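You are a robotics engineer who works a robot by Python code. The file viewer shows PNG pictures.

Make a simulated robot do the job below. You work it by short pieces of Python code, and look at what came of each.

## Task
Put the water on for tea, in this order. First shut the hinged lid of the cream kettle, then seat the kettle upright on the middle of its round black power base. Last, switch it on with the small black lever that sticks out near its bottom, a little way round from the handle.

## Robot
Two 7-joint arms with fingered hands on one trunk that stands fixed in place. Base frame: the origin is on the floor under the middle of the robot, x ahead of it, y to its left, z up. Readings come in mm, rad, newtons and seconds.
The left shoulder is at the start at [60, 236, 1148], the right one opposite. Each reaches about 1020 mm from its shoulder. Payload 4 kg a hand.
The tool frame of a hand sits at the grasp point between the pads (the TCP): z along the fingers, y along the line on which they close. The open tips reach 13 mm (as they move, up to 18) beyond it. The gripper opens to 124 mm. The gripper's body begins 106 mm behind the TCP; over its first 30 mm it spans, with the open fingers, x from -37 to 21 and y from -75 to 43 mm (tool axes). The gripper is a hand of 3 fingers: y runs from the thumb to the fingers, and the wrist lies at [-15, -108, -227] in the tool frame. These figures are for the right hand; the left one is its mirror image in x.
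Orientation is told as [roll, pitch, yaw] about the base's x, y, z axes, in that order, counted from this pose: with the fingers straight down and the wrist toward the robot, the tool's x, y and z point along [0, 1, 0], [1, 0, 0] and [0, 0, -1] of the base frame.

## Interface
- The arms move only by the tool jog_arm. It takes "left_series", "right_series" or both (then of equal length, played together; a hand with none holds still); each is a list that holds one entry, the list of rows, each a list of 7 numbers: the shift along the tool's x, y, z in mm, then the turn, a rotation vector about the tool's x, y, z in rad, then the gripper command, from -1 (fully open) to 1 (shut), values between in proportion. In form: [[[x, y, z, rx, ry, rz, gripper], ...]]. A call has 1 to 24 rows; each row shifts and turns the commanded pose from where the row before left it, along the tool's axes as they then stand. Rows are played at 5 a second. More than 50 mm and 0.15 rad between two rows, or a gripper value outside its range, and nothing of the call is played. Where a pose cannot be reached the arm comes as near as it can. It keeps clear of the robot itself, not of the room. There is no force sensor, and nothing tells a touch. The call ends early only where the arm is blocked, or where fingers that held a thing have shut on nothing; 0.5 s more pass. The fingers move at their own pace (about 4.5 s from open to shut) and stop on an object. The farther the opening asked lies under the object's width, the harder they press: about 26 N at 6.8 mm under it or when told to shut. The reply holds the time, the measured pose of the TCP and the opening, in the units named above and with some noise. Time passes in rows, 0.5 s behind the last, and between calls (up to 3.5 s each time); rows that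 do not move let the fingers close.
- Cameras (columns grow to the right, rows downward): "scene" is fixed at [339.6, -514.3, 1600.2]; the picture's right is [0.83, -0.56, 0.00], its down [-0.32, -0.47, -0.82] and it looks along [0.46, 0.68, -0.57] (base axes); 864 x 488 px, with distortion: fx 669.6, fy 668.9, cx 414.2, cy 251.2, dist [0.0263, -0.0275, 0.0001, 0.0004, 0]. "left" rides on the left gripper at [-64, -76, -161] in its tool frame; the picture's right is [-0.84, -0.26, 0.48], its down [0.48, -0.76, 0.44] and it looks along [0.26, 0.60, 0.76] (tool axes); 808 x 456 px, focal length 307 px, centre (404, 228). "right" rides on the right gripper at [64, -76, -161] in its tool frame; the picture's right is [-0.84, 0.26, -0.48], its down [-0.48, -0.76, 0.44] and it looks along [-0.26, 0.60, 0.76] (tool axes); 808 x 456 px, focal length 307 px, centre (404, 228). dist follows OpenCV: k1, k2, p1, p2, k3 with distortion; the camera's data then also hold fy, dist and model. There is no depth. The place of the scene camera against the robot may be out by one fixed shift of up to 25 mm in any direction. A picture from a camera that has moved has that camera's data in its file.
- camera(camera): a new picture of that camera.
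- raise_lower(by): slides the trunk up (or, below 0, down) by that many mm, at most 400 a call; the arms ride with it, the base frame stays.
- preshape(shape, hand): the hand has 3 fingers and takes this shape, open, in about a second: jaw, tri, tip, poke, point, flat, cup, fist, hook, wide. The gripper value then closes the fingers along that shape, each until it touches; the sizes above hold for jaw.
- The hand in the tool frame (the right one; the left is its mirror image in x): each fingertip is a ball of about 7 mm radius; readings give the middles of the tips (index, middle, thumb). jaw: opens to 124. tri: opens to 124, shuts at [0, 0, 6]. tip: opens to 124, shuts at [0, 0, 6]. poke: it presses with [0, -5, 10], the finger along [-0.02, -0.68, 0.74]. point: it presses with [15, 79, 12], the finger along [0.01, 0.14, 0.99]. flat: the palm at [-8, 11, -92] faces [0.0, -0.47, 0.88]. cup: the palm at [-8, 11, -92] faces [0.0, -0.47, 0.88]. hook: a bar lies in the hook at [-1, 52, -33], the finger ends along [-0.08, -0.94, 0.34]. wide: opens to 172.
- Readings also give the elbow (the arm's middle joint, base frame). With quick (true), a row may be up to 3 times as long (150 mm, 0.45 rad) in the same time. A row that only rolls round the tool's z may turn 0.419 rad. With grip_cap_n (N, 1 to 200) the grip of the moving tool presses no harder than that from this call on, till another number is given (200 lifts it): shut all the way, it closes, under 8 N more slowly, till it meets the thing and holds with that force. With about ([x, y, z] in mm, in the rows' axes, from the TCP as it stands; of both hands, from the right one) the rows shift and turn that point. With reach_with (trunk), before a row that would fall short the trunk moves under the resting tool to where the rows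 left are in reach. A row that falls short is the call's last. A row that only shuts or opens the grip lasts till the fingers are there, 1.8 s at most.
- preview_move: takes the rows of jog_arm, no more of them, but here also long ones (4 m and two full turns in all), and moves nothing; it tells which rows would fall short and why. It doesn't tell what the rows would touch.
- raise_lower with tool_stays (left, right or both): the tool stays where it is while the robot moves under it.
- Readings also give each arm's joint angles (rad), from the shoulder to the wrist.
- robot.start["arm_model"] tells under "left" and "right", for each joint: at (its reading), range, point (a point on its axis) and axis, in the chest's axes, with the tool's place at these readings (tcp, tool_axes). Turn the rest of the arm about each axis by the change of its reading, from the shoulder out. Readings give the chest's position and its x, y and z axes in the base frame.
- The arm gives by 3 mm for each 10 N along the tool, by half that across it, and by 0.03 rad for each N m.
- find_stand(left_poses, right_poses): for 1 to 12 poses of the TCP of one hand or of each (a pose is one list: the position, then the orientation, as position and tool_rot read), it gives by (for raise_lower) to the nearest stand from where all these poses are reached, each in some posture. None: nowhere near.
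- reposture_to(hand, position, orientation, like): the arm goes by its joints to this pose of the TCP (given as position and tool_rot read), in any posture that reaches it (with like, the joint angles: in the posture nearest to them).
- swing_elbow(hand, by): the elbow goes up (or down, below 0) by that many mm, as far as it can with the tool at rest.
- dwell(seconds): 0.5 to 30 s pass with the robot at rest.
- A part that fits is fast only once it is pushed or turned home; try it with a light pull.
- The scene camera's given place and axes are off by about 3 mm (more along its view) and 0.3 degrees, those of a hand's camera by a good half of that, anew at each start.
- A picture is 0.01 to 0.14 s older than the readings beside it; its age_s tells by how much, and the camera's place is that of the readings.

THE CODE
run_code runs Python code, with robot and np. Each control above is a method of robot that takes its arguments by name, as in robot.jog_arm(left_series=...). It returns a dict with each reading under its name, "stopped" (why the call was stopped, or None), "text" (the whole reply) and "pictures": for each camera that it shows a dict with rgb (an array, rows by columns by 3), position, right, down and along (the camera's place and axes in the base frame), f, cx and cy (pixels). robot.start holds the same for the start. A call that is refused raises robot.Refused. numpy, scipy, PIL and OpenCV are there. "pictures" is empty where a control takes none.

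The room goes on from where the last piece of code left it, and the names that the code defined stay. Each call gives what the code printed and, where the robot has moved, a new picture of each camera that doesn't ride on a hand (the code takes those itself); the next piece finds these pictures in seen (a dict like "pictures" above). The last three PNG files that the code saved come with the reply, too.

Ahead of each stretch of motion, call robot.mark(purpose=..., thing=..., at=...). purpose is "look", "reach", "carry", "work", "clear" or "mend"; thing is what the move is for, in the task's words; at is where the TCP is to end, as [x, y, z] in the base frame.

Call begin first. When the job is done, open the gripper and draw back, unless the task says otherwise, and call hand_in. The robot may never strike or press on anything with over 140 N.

Request:
begin()

```text
The code runs in /workdir/runs/start0.
time: 0.0
left_position: [553.3, 233.2, 1277.1]
left_tool_rot: [-0.001, 0.0, 0.0]
left_width: 123.9
left_shape: jaw
left_fingertips: [[-8.5, 69.0, 4.5], [9.4, 69.0, 4.8], [-0.8, -69.7, 1.8]]
left_joint angles: [-0.234, -0.021, 0.045, 1.854, -0.623, 0.824, 0.48]
left_elbow: [90.5, 363.6, 1525.9]
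right_position: [531.0, -198.2, 1346.3]
right_tool_rot: [0.0, 0.002, -0.001]
right_width: 123.7
right_shape: jaw
right_fingertips: [[7.2, 69.4, 4.6], [-7.9, 68.8, 4.8], [0.3, -68.9, 2.2]]
right_joint angles: [-0.382, -0.035, 0.045, 1.728, -0.623, 1.023, 0.525]
right_elbow: [81.2, -361.5, 1522.1]
trunk travel left (down, up): [-511.0, 79.0]
chest position: [0.7, -1.1, 1147.1]
chest axes: [[1.0, 0.0, -0.0012], [0.0, 1.0, -0.0001], [0.0012, 0.0001, 1.0]]
at 0 s; pictures: scene
```

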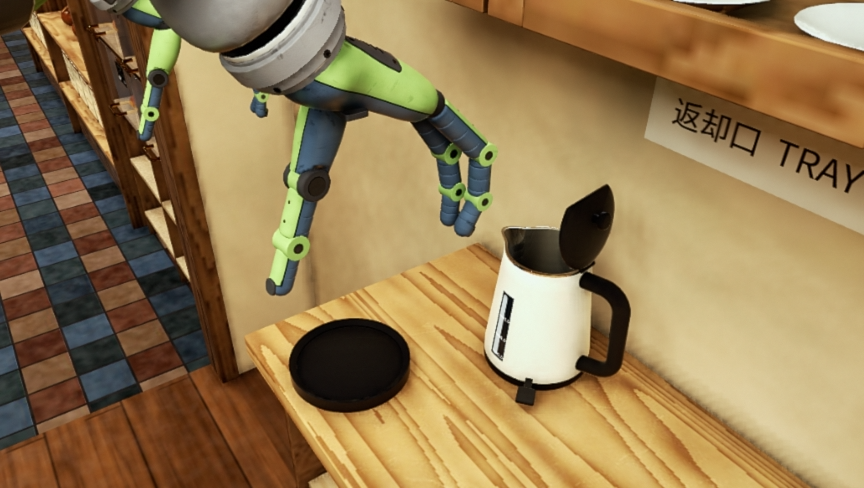

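```python
import json
from PIL import Image
print(robot.start.keys())
print(robot.start["arm_model"])
P={}
for c in ["scene","left","right"]:
    r=robot.camera(camera=c)
    p=r["pictures"][c]; P[c]=p
    print(c,{k:v for k,v in p.items() if k!="rgb"})
    im=Image.fromarray(p["rgb"]); im=im.resize((im.width*2,im.height*2),Image.LANCZOS); im.save(c+".png")
```

```text
dict_keys(['stopped', 'text', 'time', 'left_position', 'left_tool_rot', 'left_width', 'left_shape', 'left_fingertips', 'left_joint angles', 'left_elbow', 'right_position', 'right_tool_rot', 'right_width', 'right_shape', 'right_fingertips', 'right_joint angles', 'right_elbow', 'trunk travel left (down, up)', 'chest position', 'chest axes', 'pictures', 'arm_model'])
{'left': {'at': [-0.23353, -0.02059, 0.04538, 1.85267, -0.62378, 0.82292, 0.47927], 'range': [[-2.25147, 2.25147], [-1.46608, 2.05949], [-2.56563, 2.56563], [0.03491, 2.56563], [-2.86234, 2.86234], [-2.00713, 2.00713], [-3.00197, 3.00197]], 'point': [[58.9, 176.5, -161.3], [58.7, 235.5, 0.4], [56.1, 276.9, 112.2], [88.0, 363.7, 377.6], [208.1, 333.9, 396.3], [442.8, 248.5, 358.3], [485.0, 248.5, 302.5]], 'axis': [[-0.0011, 0.3428, 0.9394], [0.2318, 0.9139, -0.3333], [0.0212, -0.3473, -0.9375], [0.2756, 0.9034, -0.3284], [-0.929, 0.3381, 0.1505], [0.368, 0.8873, 0.2781], [-0.6028, -0.0001, 0.7979]], 'slides': [False, False, False, False, False, False, False], 'tcp': [550.6, 233.4, 131.7], 'tool_axes': [[0.0, 1.0, 0.0001], [1.0, 0.0, 0.0012], [0.0012, 0.0001, -1.0]]}, 'right': {'at': [-0.38258, -0.03526, 0.04555, 1.72753, -0.62291, 1.02206, 0.52604], 'range': [[-2.25147, 2.25147], [-1.46608, 2.05949], [-2.56563, 2.56563], [0.03491, 2.56563], [-2.86234, 2.86234], [-2.00713, 2.00713], [-3.00197, 3.00197]], 'point': [[58.9, -176.6, -161.3], [58.7, -235.7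, 0.3], [54.6, -278.0, 111.8], [81.0, -362.0, 378.7], [192.6, -322.5, 419.4], [420.7, -214.3, 426.6], [462.8, -214.3, 370.7]], 'axis': [[0.0011, 0.343, -0.9394], [-0.3736, 0.8715, 0.3177], [-0.0337, -0.3551, 0.9342], [-0.4155, 0.8551, 0.31], [0.9031, 0.4285, 0.0285], [-0.4008, 0.8648, -0.3026], [0.6027, 0.0001, -0.798]], 'slides': [False, False, False, False, False, False, False], 'tcp': [528.5, -199.2, 200.0], 'tool_axes': [[-0.0001, 1.0, 0.0001], [1.0, 0.0001, 0.0011], [0.0011, 0.0001, -1.0]]}}
scene {'position': array([ 339.6, -514.3, 1600.2]), 'right': array([ 0.8273, -0.5618,  0.    ]), 'down': array([-0.3194, -0.4704, -0.8226]), 'along': array([ 0.4621,  0.6805, -0.5686]), 'f': 669.6, 'cx': 414.2, 'cy': 251.2, 'fy': 668.9, 'dist': array([ 0.0263, -0.0275,  0.0001,  0.0004,  0.    ]), 'model': 'radial', 'age_s': 0.013}
left {'position': array([ 477.4,  170.5, 1440.3]), 'right': array([-0.2562, -0.838 , -0.4817]), 'down': array([-0.7608,  0.4822, -0.4344]), 'along': array([ 0.5963,  0.2553, -0.7611]), 'f': 306.6, 'cx': 404.0, 'cy': 228.0, 'age_s': 0.048}
right {'position': array([ 455.3, -134.6, 1507.2]), 'right': array([ 0.2568, -0.8373,  0.4827]), 'down': array([-0.7609, -0.4831, -0.4333]), 'along': array([ 0.596, -0.256, -0.761]), 'f': 306.6, 'cx': 404.0, 'cy': 228.0, 'age_s': 0.015}
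at 0 s; pictures: scene.png, left.png, right.png
```

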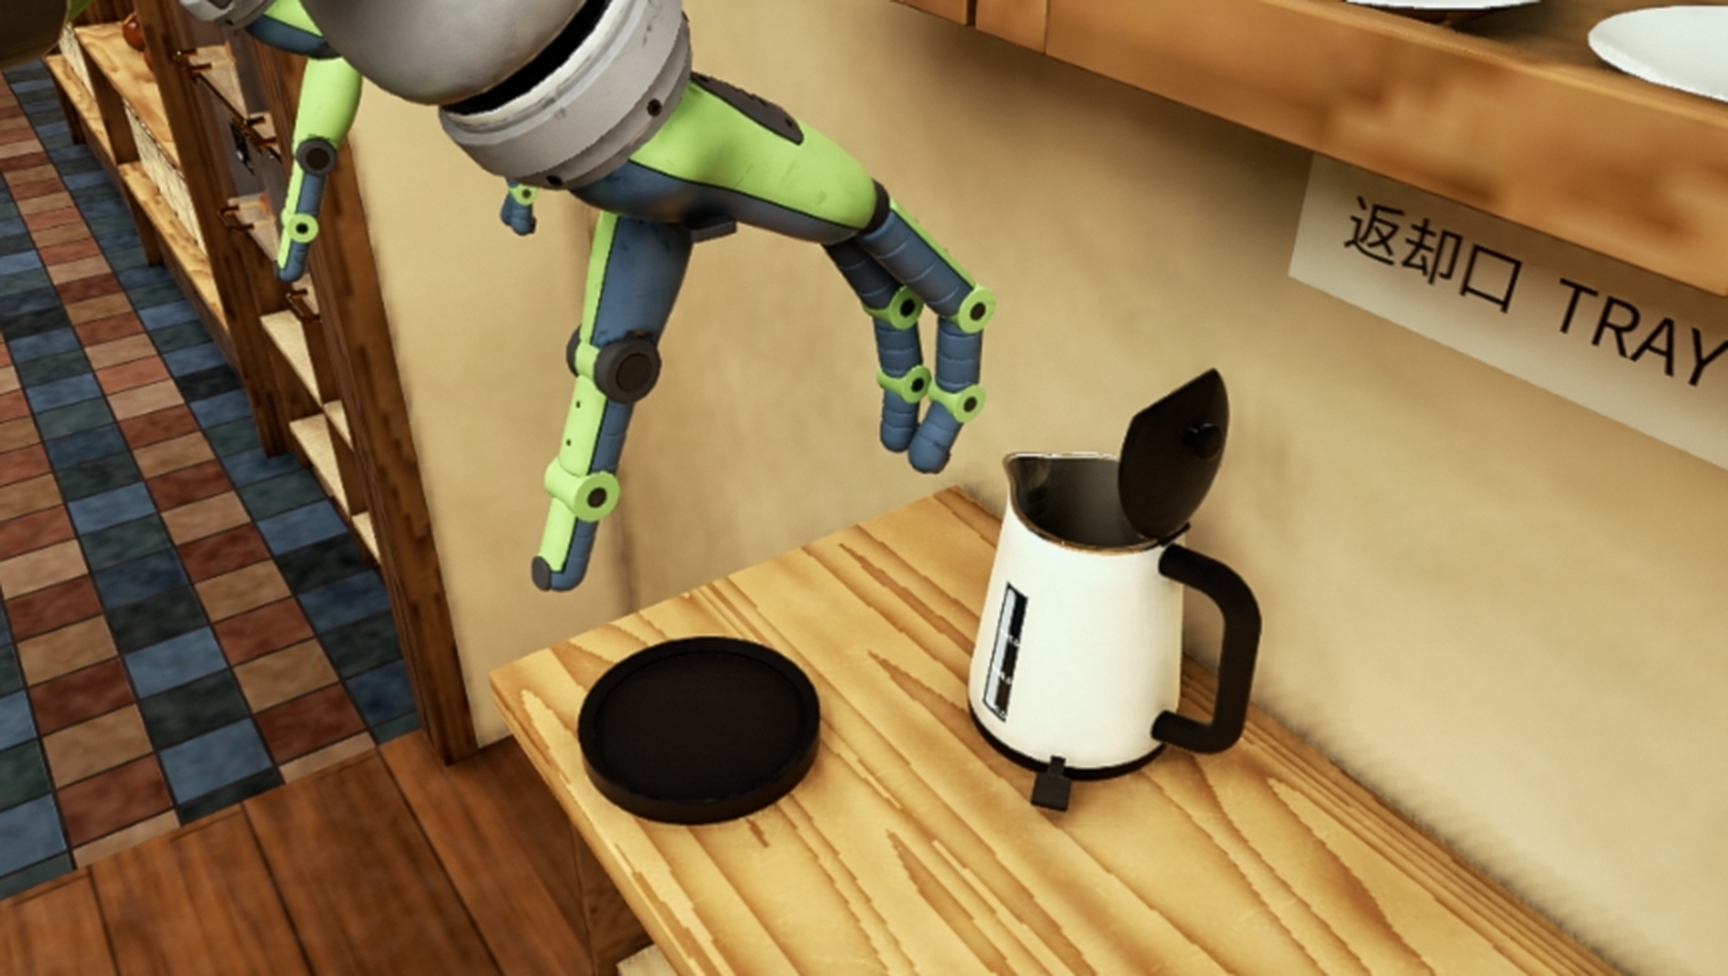

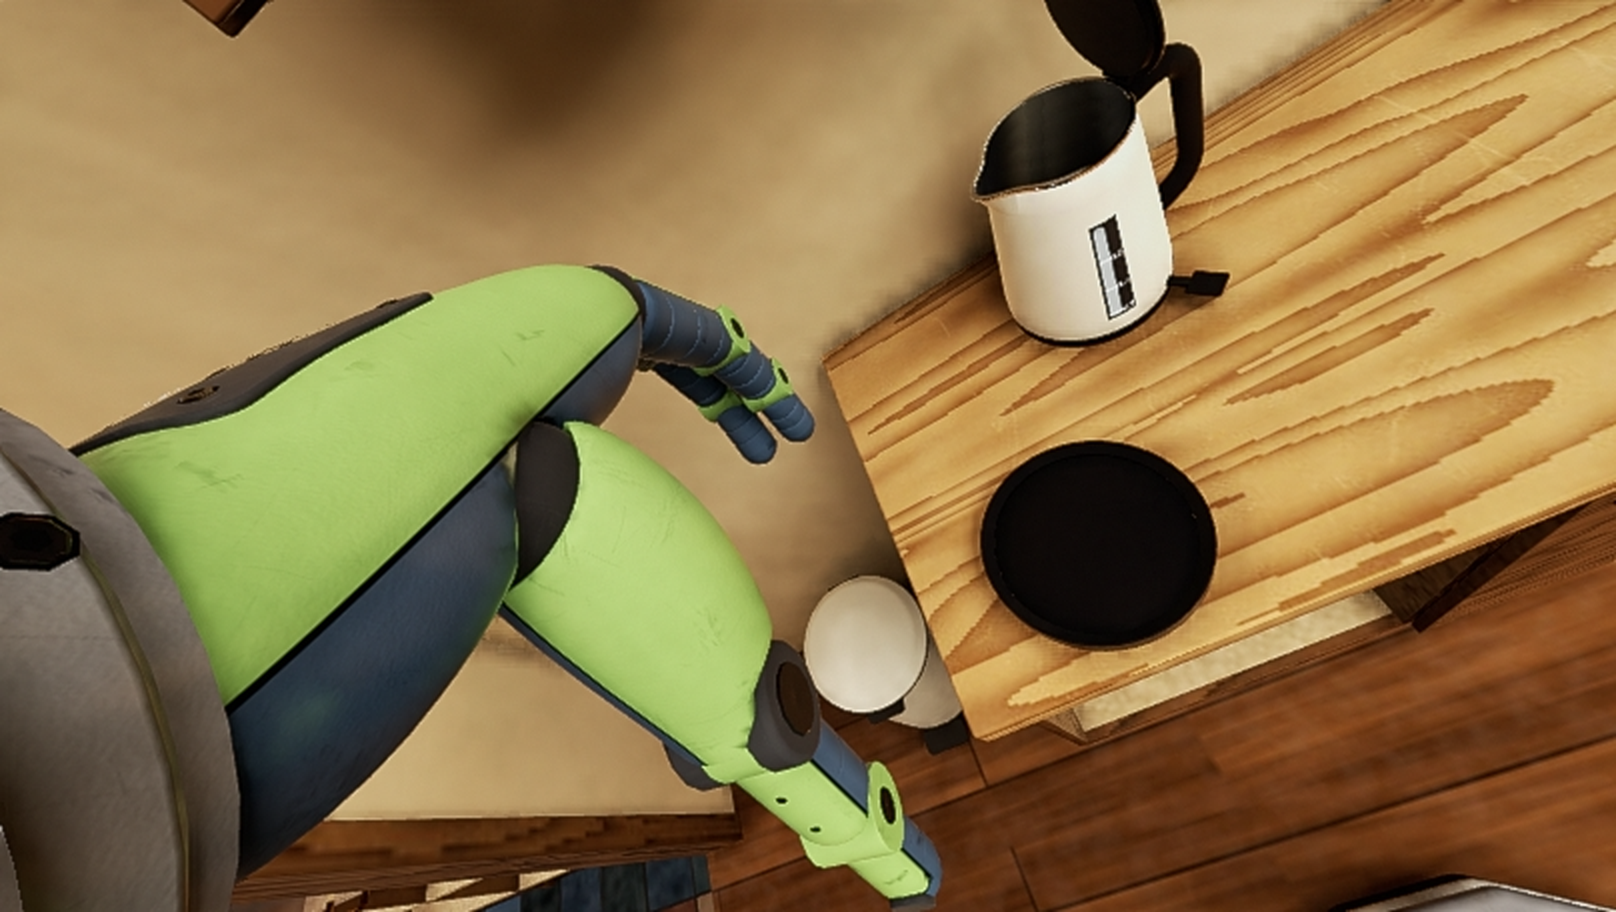

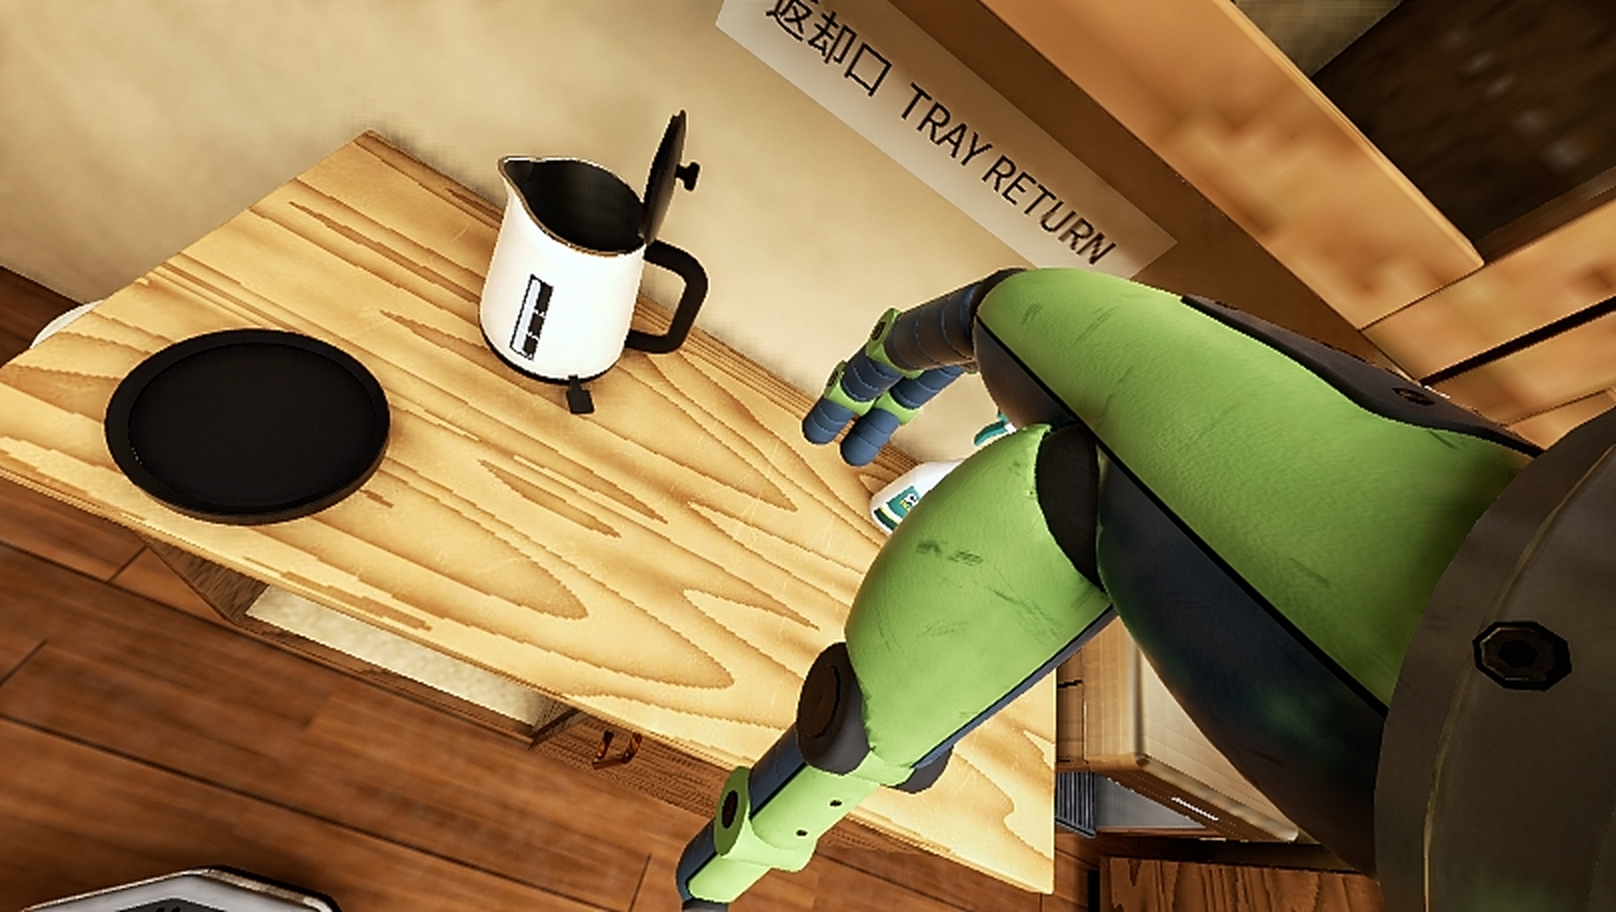

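```python
import cv2
from PIL import ImageDraw
def crop(p,box,s,name,gamma=0.6,pts=None,grid=20):
    a=(255*(p["rgb"]/255.)**gamma).astype(np.uint8)
    x0,y0,x1,y1=box
    im=Image.fromarray(a).crop(box).resize(((x1-x0)*s,(y1-y0)*s),Image.BICUBIC)
    d=ImageDraw.Draw(im)
    if grid:
      for x in range((x0//grid+1)*grid,x1,grid):
        X=(x+.5-x0)*s; d.line([(X,0),(X,10)],fill=(255,0,0)); d.text((X+2,10),str(x),fill=(255,0,0))
        for y in range((y0//grid+1)*grid,y1,grid):
            Y=(y+.5-y0)*s; d.ellipse([X-1,Y-1,X+1,Y+1],fill=(0,200,255))
      for y in range((y0//grid+1)*grid,y1,grid):
        Y=(y+.5-y0)*s; d.line([(0,Y),(10,Y)],fill=(255,0,0)); d.text((12,Y-5),str(y),fill=(255,0,0))
    if pts is not None:
        for q in pts:
            X=(q[0]+.5-x0)*s;Y=(q[1]+.5-y0)*s
            d.ellipse([X-1.5,Y-1.5,X+1.5,Y+1.5],fill=(255,0,255))
    im.save(name)
crop(P["scene"],(470,170,650,420),5,"a.png")
crop(P["left"],(470,0,630,185),6,"b.png")
crop(P["right"],(225,45,370,220),7,"c.png")
```

```text
at 0 s; pictures: a.png, b.png, c.png
```

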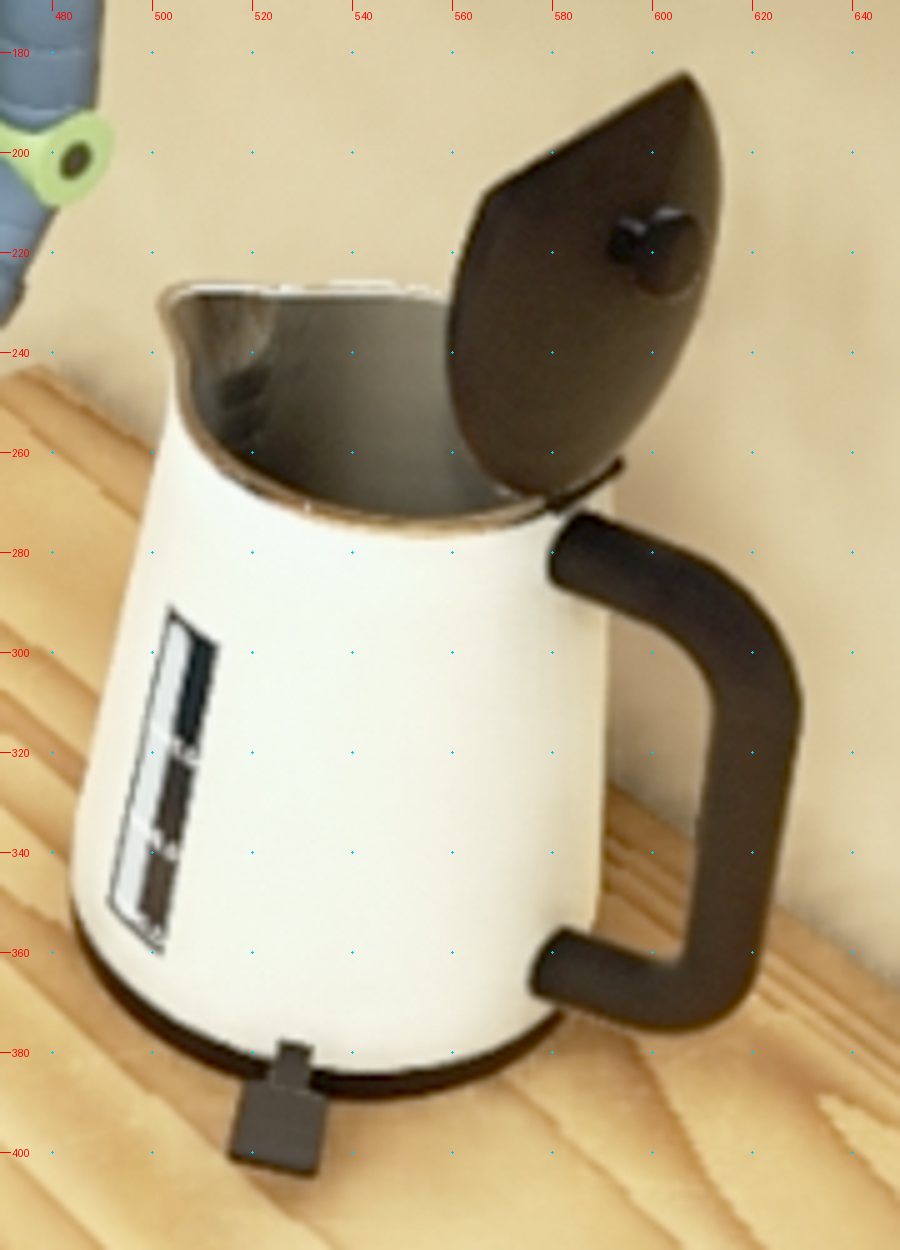

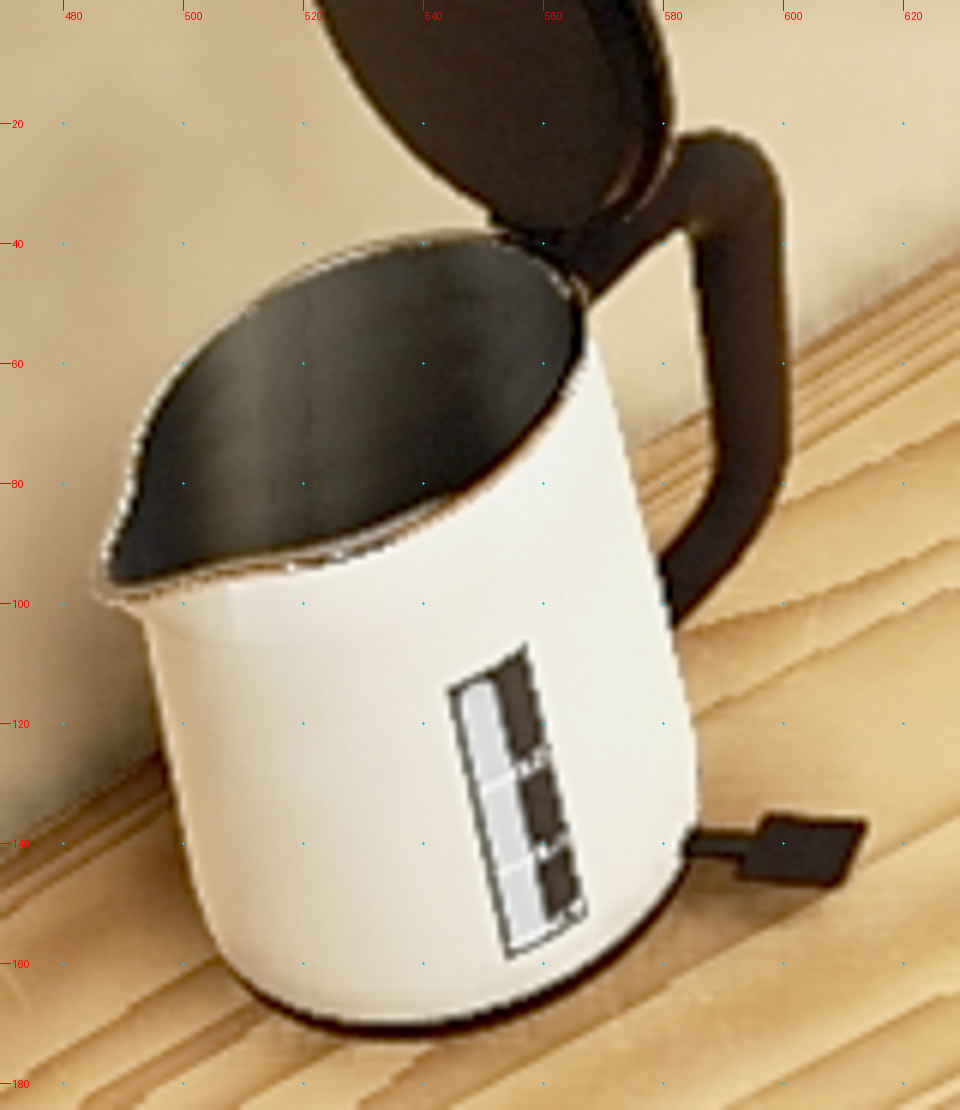

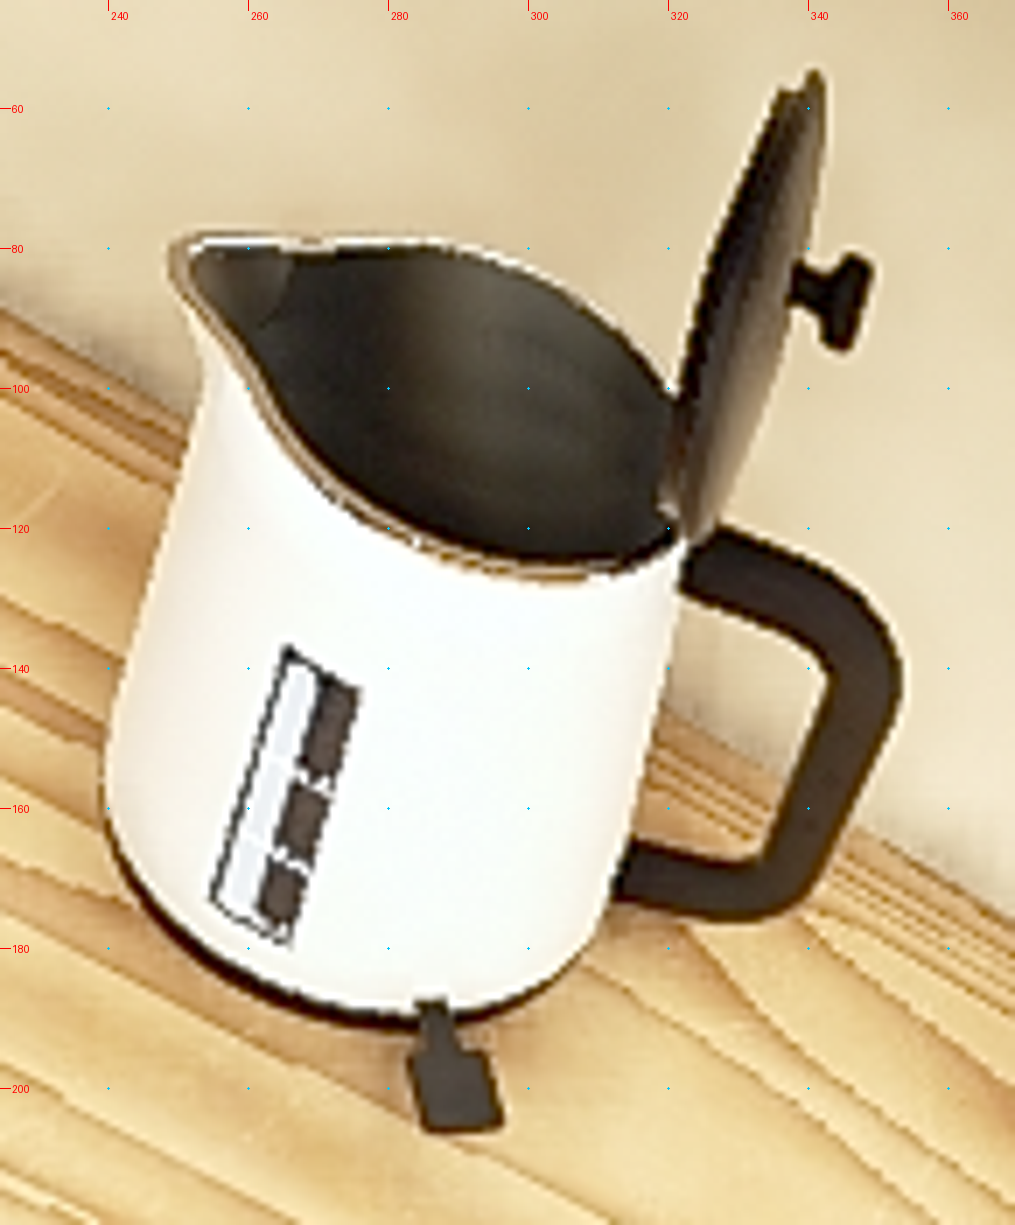

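```python
crop(P["scene"],(235,230,495,425),5,"a.png",0.5)
crop(P["left"],(400,165,625,385),5,"b.png",0.5)
crop(P["right"],(0,55,215,275),5,"c.png",0.5)
```

```text
at 0 s; pictures: a.png, b.png, c.png
```

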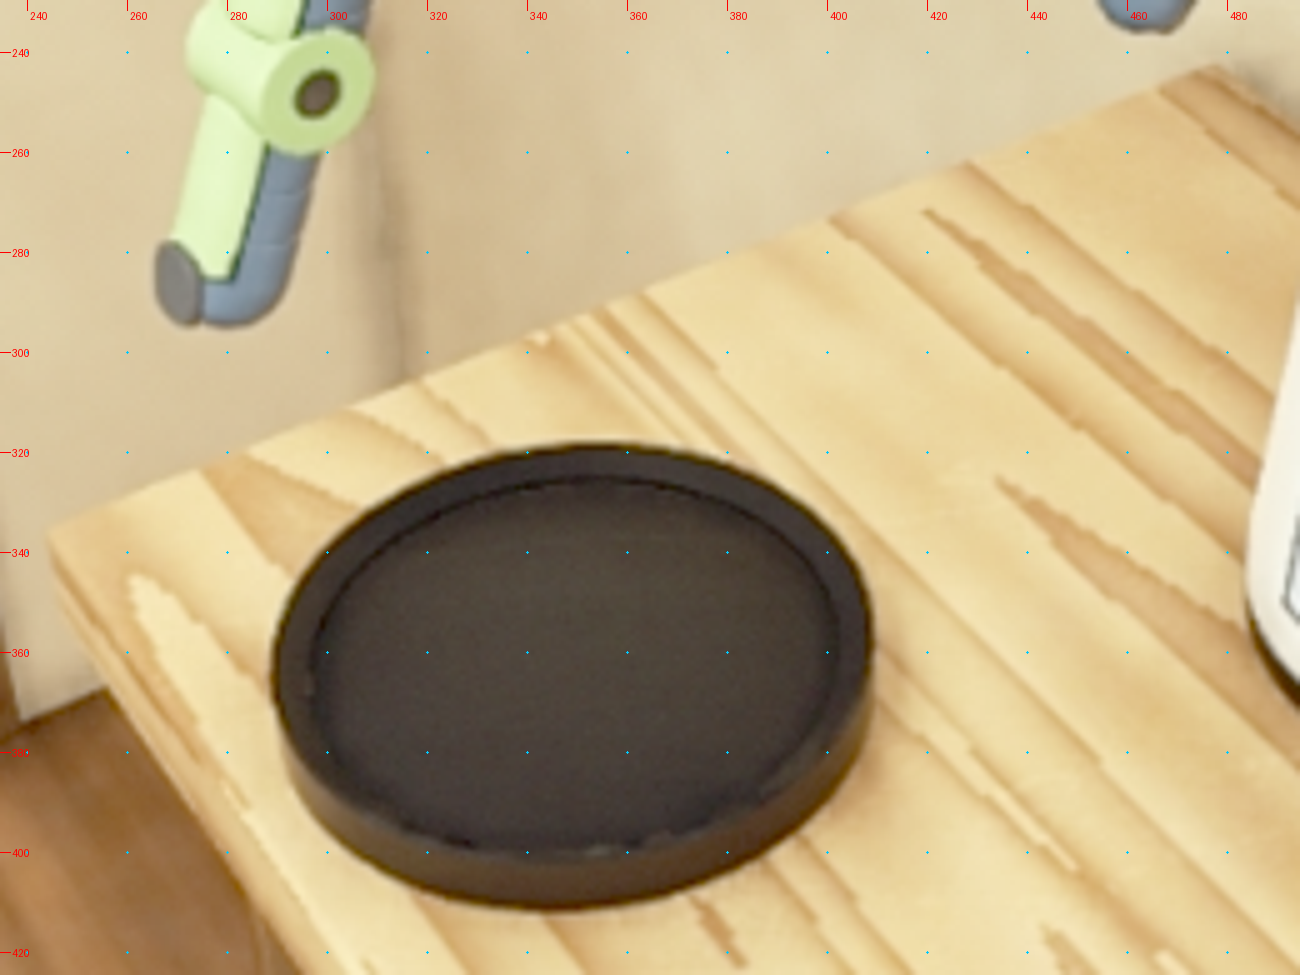

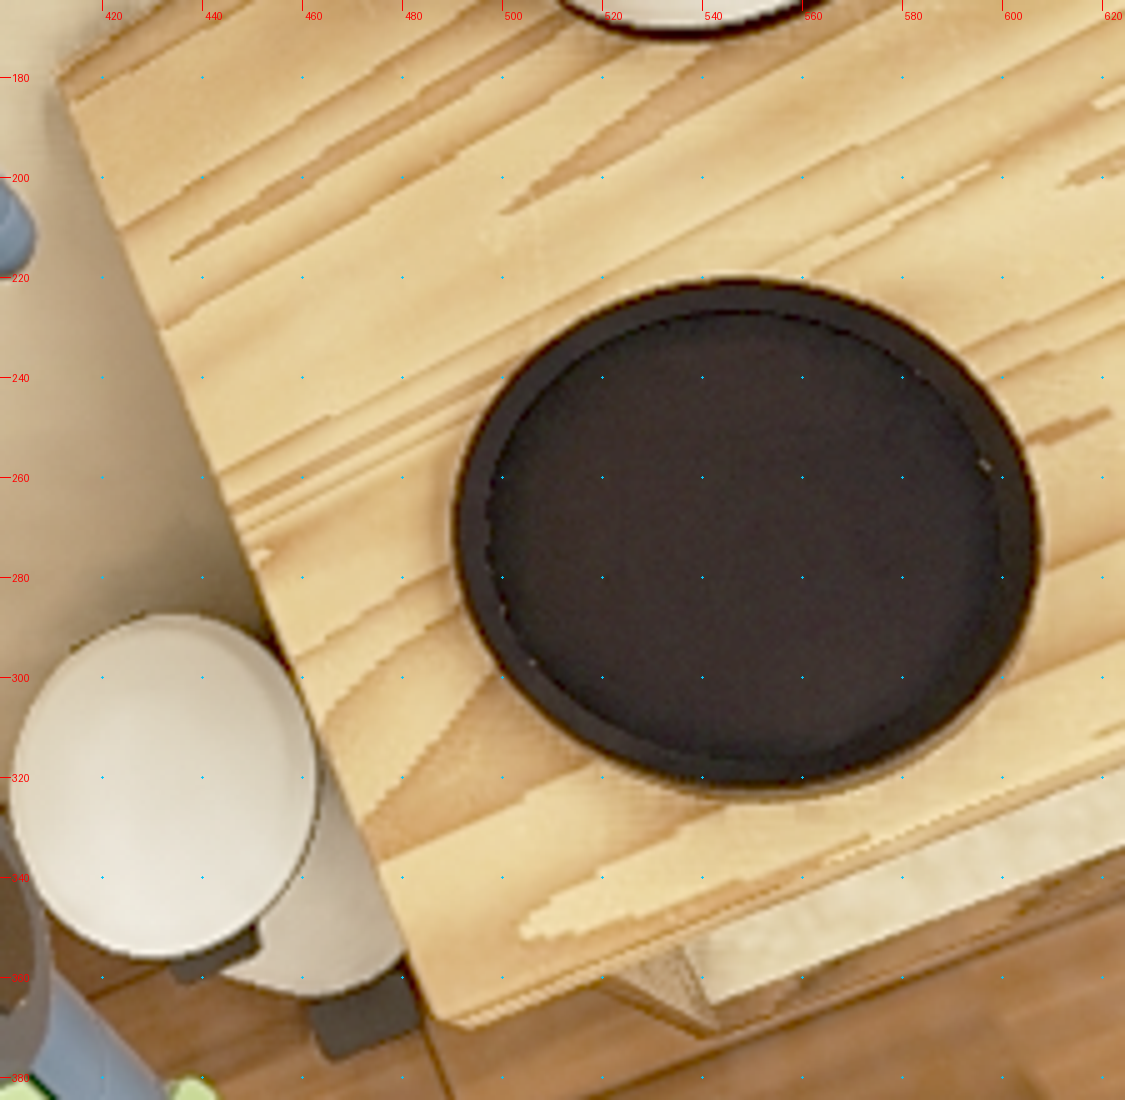

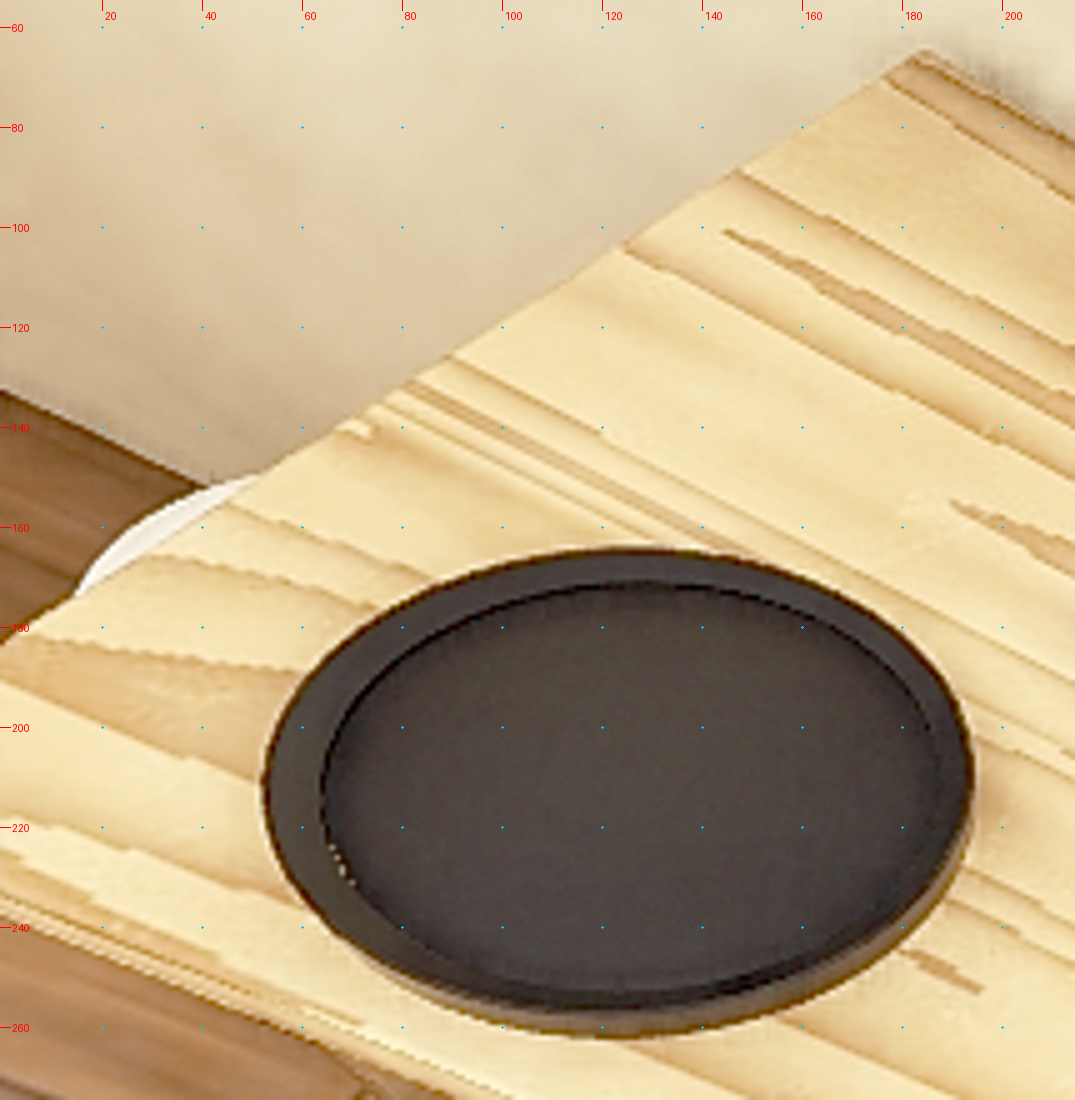

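```python
from scipy.optimize import least_squares
from scipy.spatial.transform import Rotation as Rot
def proj(p,X):
    X=np.atleast_2d(X)-p["position"]
    x=X@p["right"]/(X@p["along"]); y=X@p["down"]/(X@p["along"])
    if "dist" in p:
        k1,k2,p1,p2,k3=p["dist"]; r2=x*x+y*y; k=1+k1*r2+k2*r2*r2+k3*r2**3
        x,y=x*k+2*p1*x*y+p2*(r2+2*x*x), y*k+p1*(r2+2*y*y)+2*p2*x*y
    return np.c_[p["f"]*x+p["cx"],p.get("fy",p["f"])*y+p["cy"]]
def ray(p,uv):
    K=np.array([[p["f"],0,p["cx"]],[0,p.get("fy",p["f"]),p["cy"]],[0,0,1]])
    n=cv2.undistortPoints(np.array([[uv]],float),K,p.get("dist",np.zeros(5)))[0,0]
    d=n[0]*p["right"]+n[1]*p["down"]+p["along"]; return d/np.linalg.norm(d)
def tri(obs):
    A=np.zeros((3,3));b=np.zeros(3)
    for p,uv in obs:
        d=ray(p,uv);M=np.eye(3)-np.outer(d,d);A+=M;b+=M@p["position"]
    X=np.linalg.solve(A,b)
    return X,[np.round(proj(p,X)[0]-uv,1).tolist() for p,uv in obs]
def onz(p,uv,z):
    d=ray(p,uv);return p["position"]+d*(z-p["position"][2])/d[2]
def C(x0,y0,s): return lambda X,Y:(x0+X/s-.5,y0+Y/s-.5)
s1,l1,r1=C(470,170,5),C(470,0,6),C(225,45,7)
s2,l2,r2=C(235,230,5),C(400,165,5),C(0,55,5)
F={
"gTL":dict(scene=s1(169,605),left=l1(447,690),right=r1(286,645)),
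"gTR":dict(scene=s1(219,645),left=l1(527,644),right=r1(362,689)),
"gBL":dict(scene=s1(108,905),left=l1(507,960),right=r1(210,901)),
"gBR":dict(scene=s1(161,955),left=l1(587,915),right=r1(289,946)),
"lev1":dict(scene=s1(229,1158),left=l1(845,885),right=r1(421,1130)),
"lev2":dict(scene=s1(318,1174),left=l1(868,820),right=r1(504,1126)),
"spout":dict(scene=s1(163,295),left=l1(100,592),right=r1(175,245)),
"tcorner":dict(scene=s2(1213,64),left=l2(55,77),right=r2(925,49)),
"grain1":dict(scene=s2(922,209),left=l2(171,261),right=r2(722,230)),
"grain2":dict(scene=s2(995,479),left=l2(500,213),right=r2(949,501)),
"grain3":dict(scene=s2(743,967),left=l2(1112,412),right=r2(982,990)),
"grain4":dict(scene=s2(545,343),left=l2(268,554),right=r2(371,435)),
}
np.set_printoptions(precision=1,suppress=True,linewidth=150)
for k,v in F.items():
    print(k,tri([(P[c],v[c]) for c in ["left","right"]]),tri([(P[c],v[c]) for c in v]))
R0=np.array([[0,1,0],[1,0,0],[0,0,-1.]]).T
def Rof(rpy): return Rot.from_euler("xyz",rpy).as_matrix()@R0
def rpyof(R): return Rot.from_matrix(R@R0.T).as_euler("xyz")
st=robot.start
for h in ["right","left"]:
    tips=np.array(st[h+"_position"])+np.array(st[h+"_fingertips"])@Rof(st[h+"_tool_rot"]).T
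    print(h,proj(P["scene"],tips))
    if h=="right": T=tips
    else: T=np.r_[T,tips]
crop(P["scene"],(120,60,520,310),4,"a.png",0.7,proj(P["scene"],T))
```

```text
gTL (array([ 857.5,   16.7, 1027. ]), [[0.8, 1.2], [0.5, -1.3]]) (array([ 851.9,   17.5, 1031.9]), [[1.8, -0.3], [1.8, 1.2], [-1.2, -1.5]])
gTR (array([ 856.1,   -4.9, 1028.4]), [[0.7, 1.0], [0.4, -1.0]]) (array([ 851. ,   -4. , 1032.7]), [[1.8, -0.4], [1.6, 1.1], [-1.1, -1.2]])
gBL (array([846.2,  18.6, 918.9]), [[0.6, 0.9], [0.4, -0.9]]) (array([841. ,  19.4, 924.6]), [[1.8, -0.4], [1.5, 1.1], [-1.0, -1.0]])
gBR (array([845. ,  -6.7, 920.4]), [[0.7, 1.0], [0.5, -1.0]]) (array([839.9,  -5.7, 925.6]), [[2.0, -0.6], [1.6, 1.3], [-0.9, -1.0]])
lev1 (array([814.9, -66.4, 912.2]), [[0.7, 1.0], [0.5, -0.9]]) (array([813., -66., 913.]), [[1.4, -1.0], [1.2, 1.5], [-0.1, -0.6]])
lev2 (array([833.1, -85.5, 908.5]), [[0.9, 1.2], [0.5, -1.1]]) (array([829.3, -84.2, 912.4]), [[1.7, -0.6], [1.6, 1.4], [-0.4, -1.0]])
spout (array([ 908.3,   81.9, 1079.3]), [[0.8, 1.1], [0.4, -1.3]]) (array([ 900.9,   82. , 1083.4]), [[2.5, -1.5], [2.0, 1.6], [-1.8, -1.2]])
tcorner (array([1047.9,  300.6,  874.5]), [[0.1, 0.2], [0.1, -0.3]]) (array([1037.9,  296.9,  884.6]), [[0.8, 0.5], [0.5, -0.1], [-1.5, -1.1]])
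grain1 (array([896.7, 280.1, 882.3]), [[0.6, 0.9], [0.5, -1.2]]) (array([890.2, 277.6, 889.9]), [[1.2, -0.0], [1.1, 1.0], [-1.2, -1.6]])
grain2 (array([833.7, 146. , 882.7]), [[0.7, 1.1], [0.6, -1.2]]) (array([828.5, 145.4, 888.7]), [[1.7, -0.4], [1.4, 1.4], [-1.0, -1.3]])
grain3 (array([657.1,  17.5, 883.2]), [[0.5, 0.7], [0.4, -0.6]]) (array([653.8,  18.4, 889.7]), [[2.2, -0.1], [1.6, 1.1], [-1.4, -0.7]])
grain4 (array([748.2, 292.1, 876.2]), [[0.4, 0.8], [0.6, -0.9]]) (array([742.4, 288.5, 886.8]), [[1.4, 0.5], [1.1, 0.8], [-2.1, -1.8]])
right [[461.1 220.2]
 [473.4 230. ]
 [291.5 287.4]]
left [[265.9 113.5]
 [259.9 109. ]
 [148.5 136.3]]
at 0 s; pictures: a.png
```

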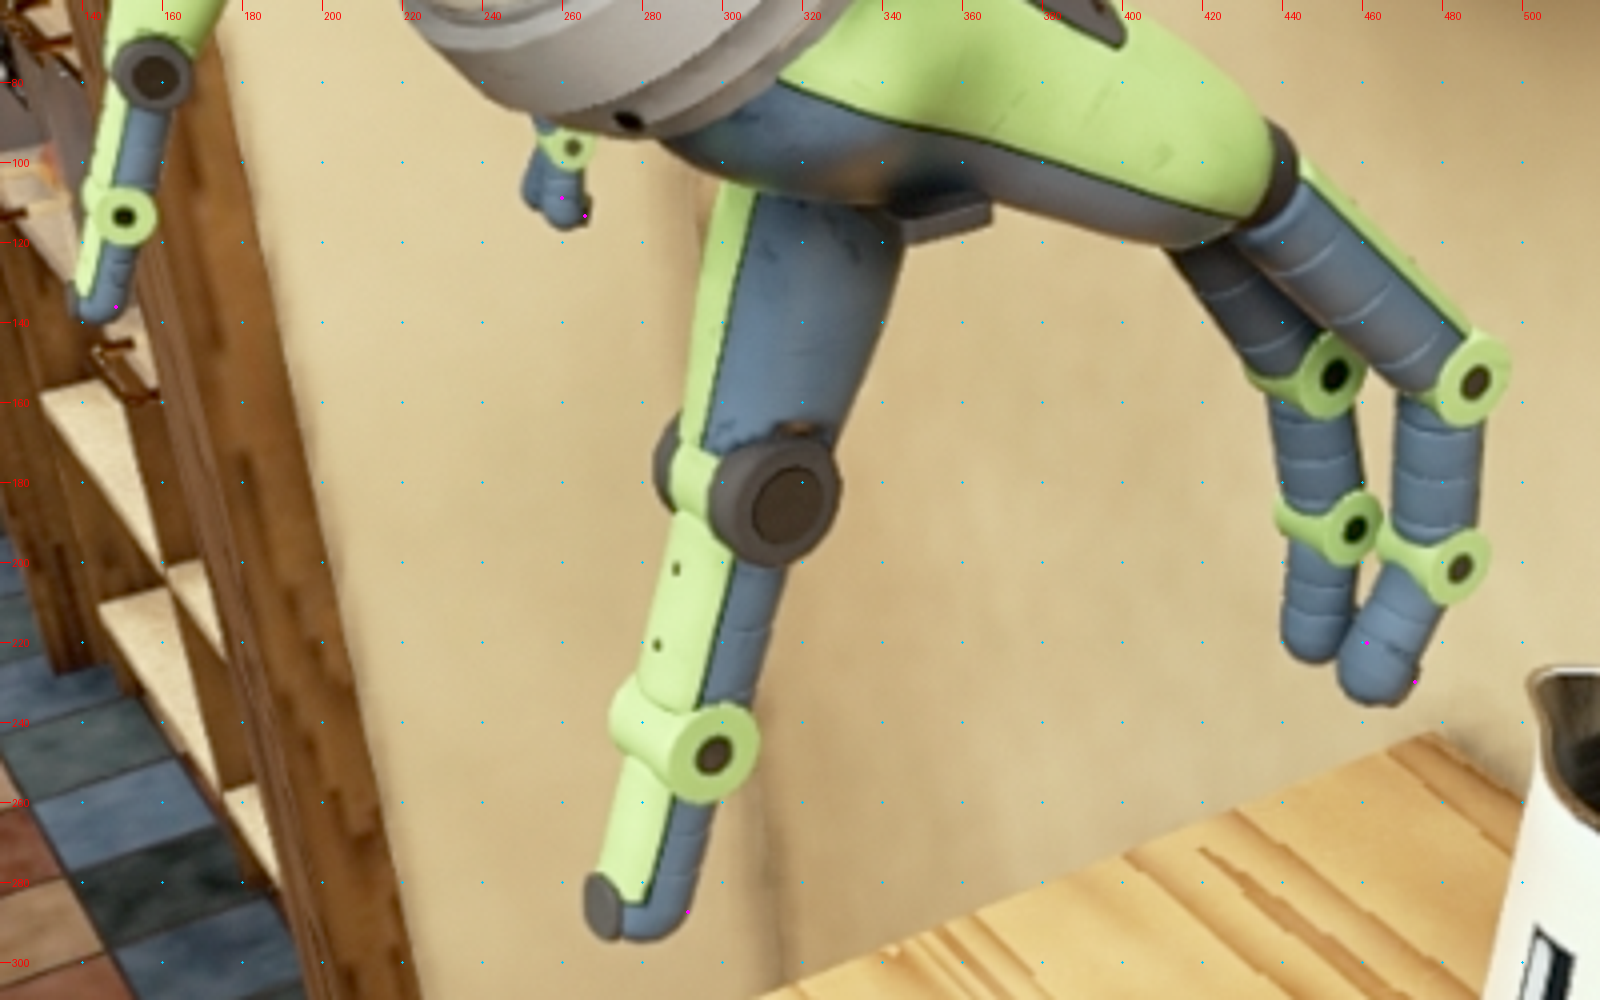

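```python
def ortho(p,z,xr=(540,1060),yr=(-520,320),res=1.0):
    xs=np.arange(xr[1],xr[0],-res);ys=np.arange(yr[1],yr[0],-res)
    XX,YY=np.meshgrid(xs,ys,indexing="ij")
    W=np.c_[XX.ravel(),YY.ravel(),np.full(XX.size,z)]
    uv=proj(p,W); uv[(W-p["position"])@p["along"]<1]=-10
    uv=uv.astype(np.float32).reshape(*XX.shape,2)
    return cv2.remap(p["rgb"],uv[...,0],uv[...,1],cv2.INTER_CUBIC)
O={c:ortho(P[c],885) for c in P}
Image.fromarray(np.vstack([O[c] for c in O])).save("a.png")
for h,n in [("left","b.png"),("right","c.png")]:
    tips=np.array(st[h+"_position"])+np.array(st[h+"_fingertips"])@Rof(st[h+"_tool_rot"]).T
    crop(P[h],(320,160,500,456),4,n,0.7,proj(P[h],tips))
```

```text
at 0 s; pictures: a.png, b.png, c.png
```

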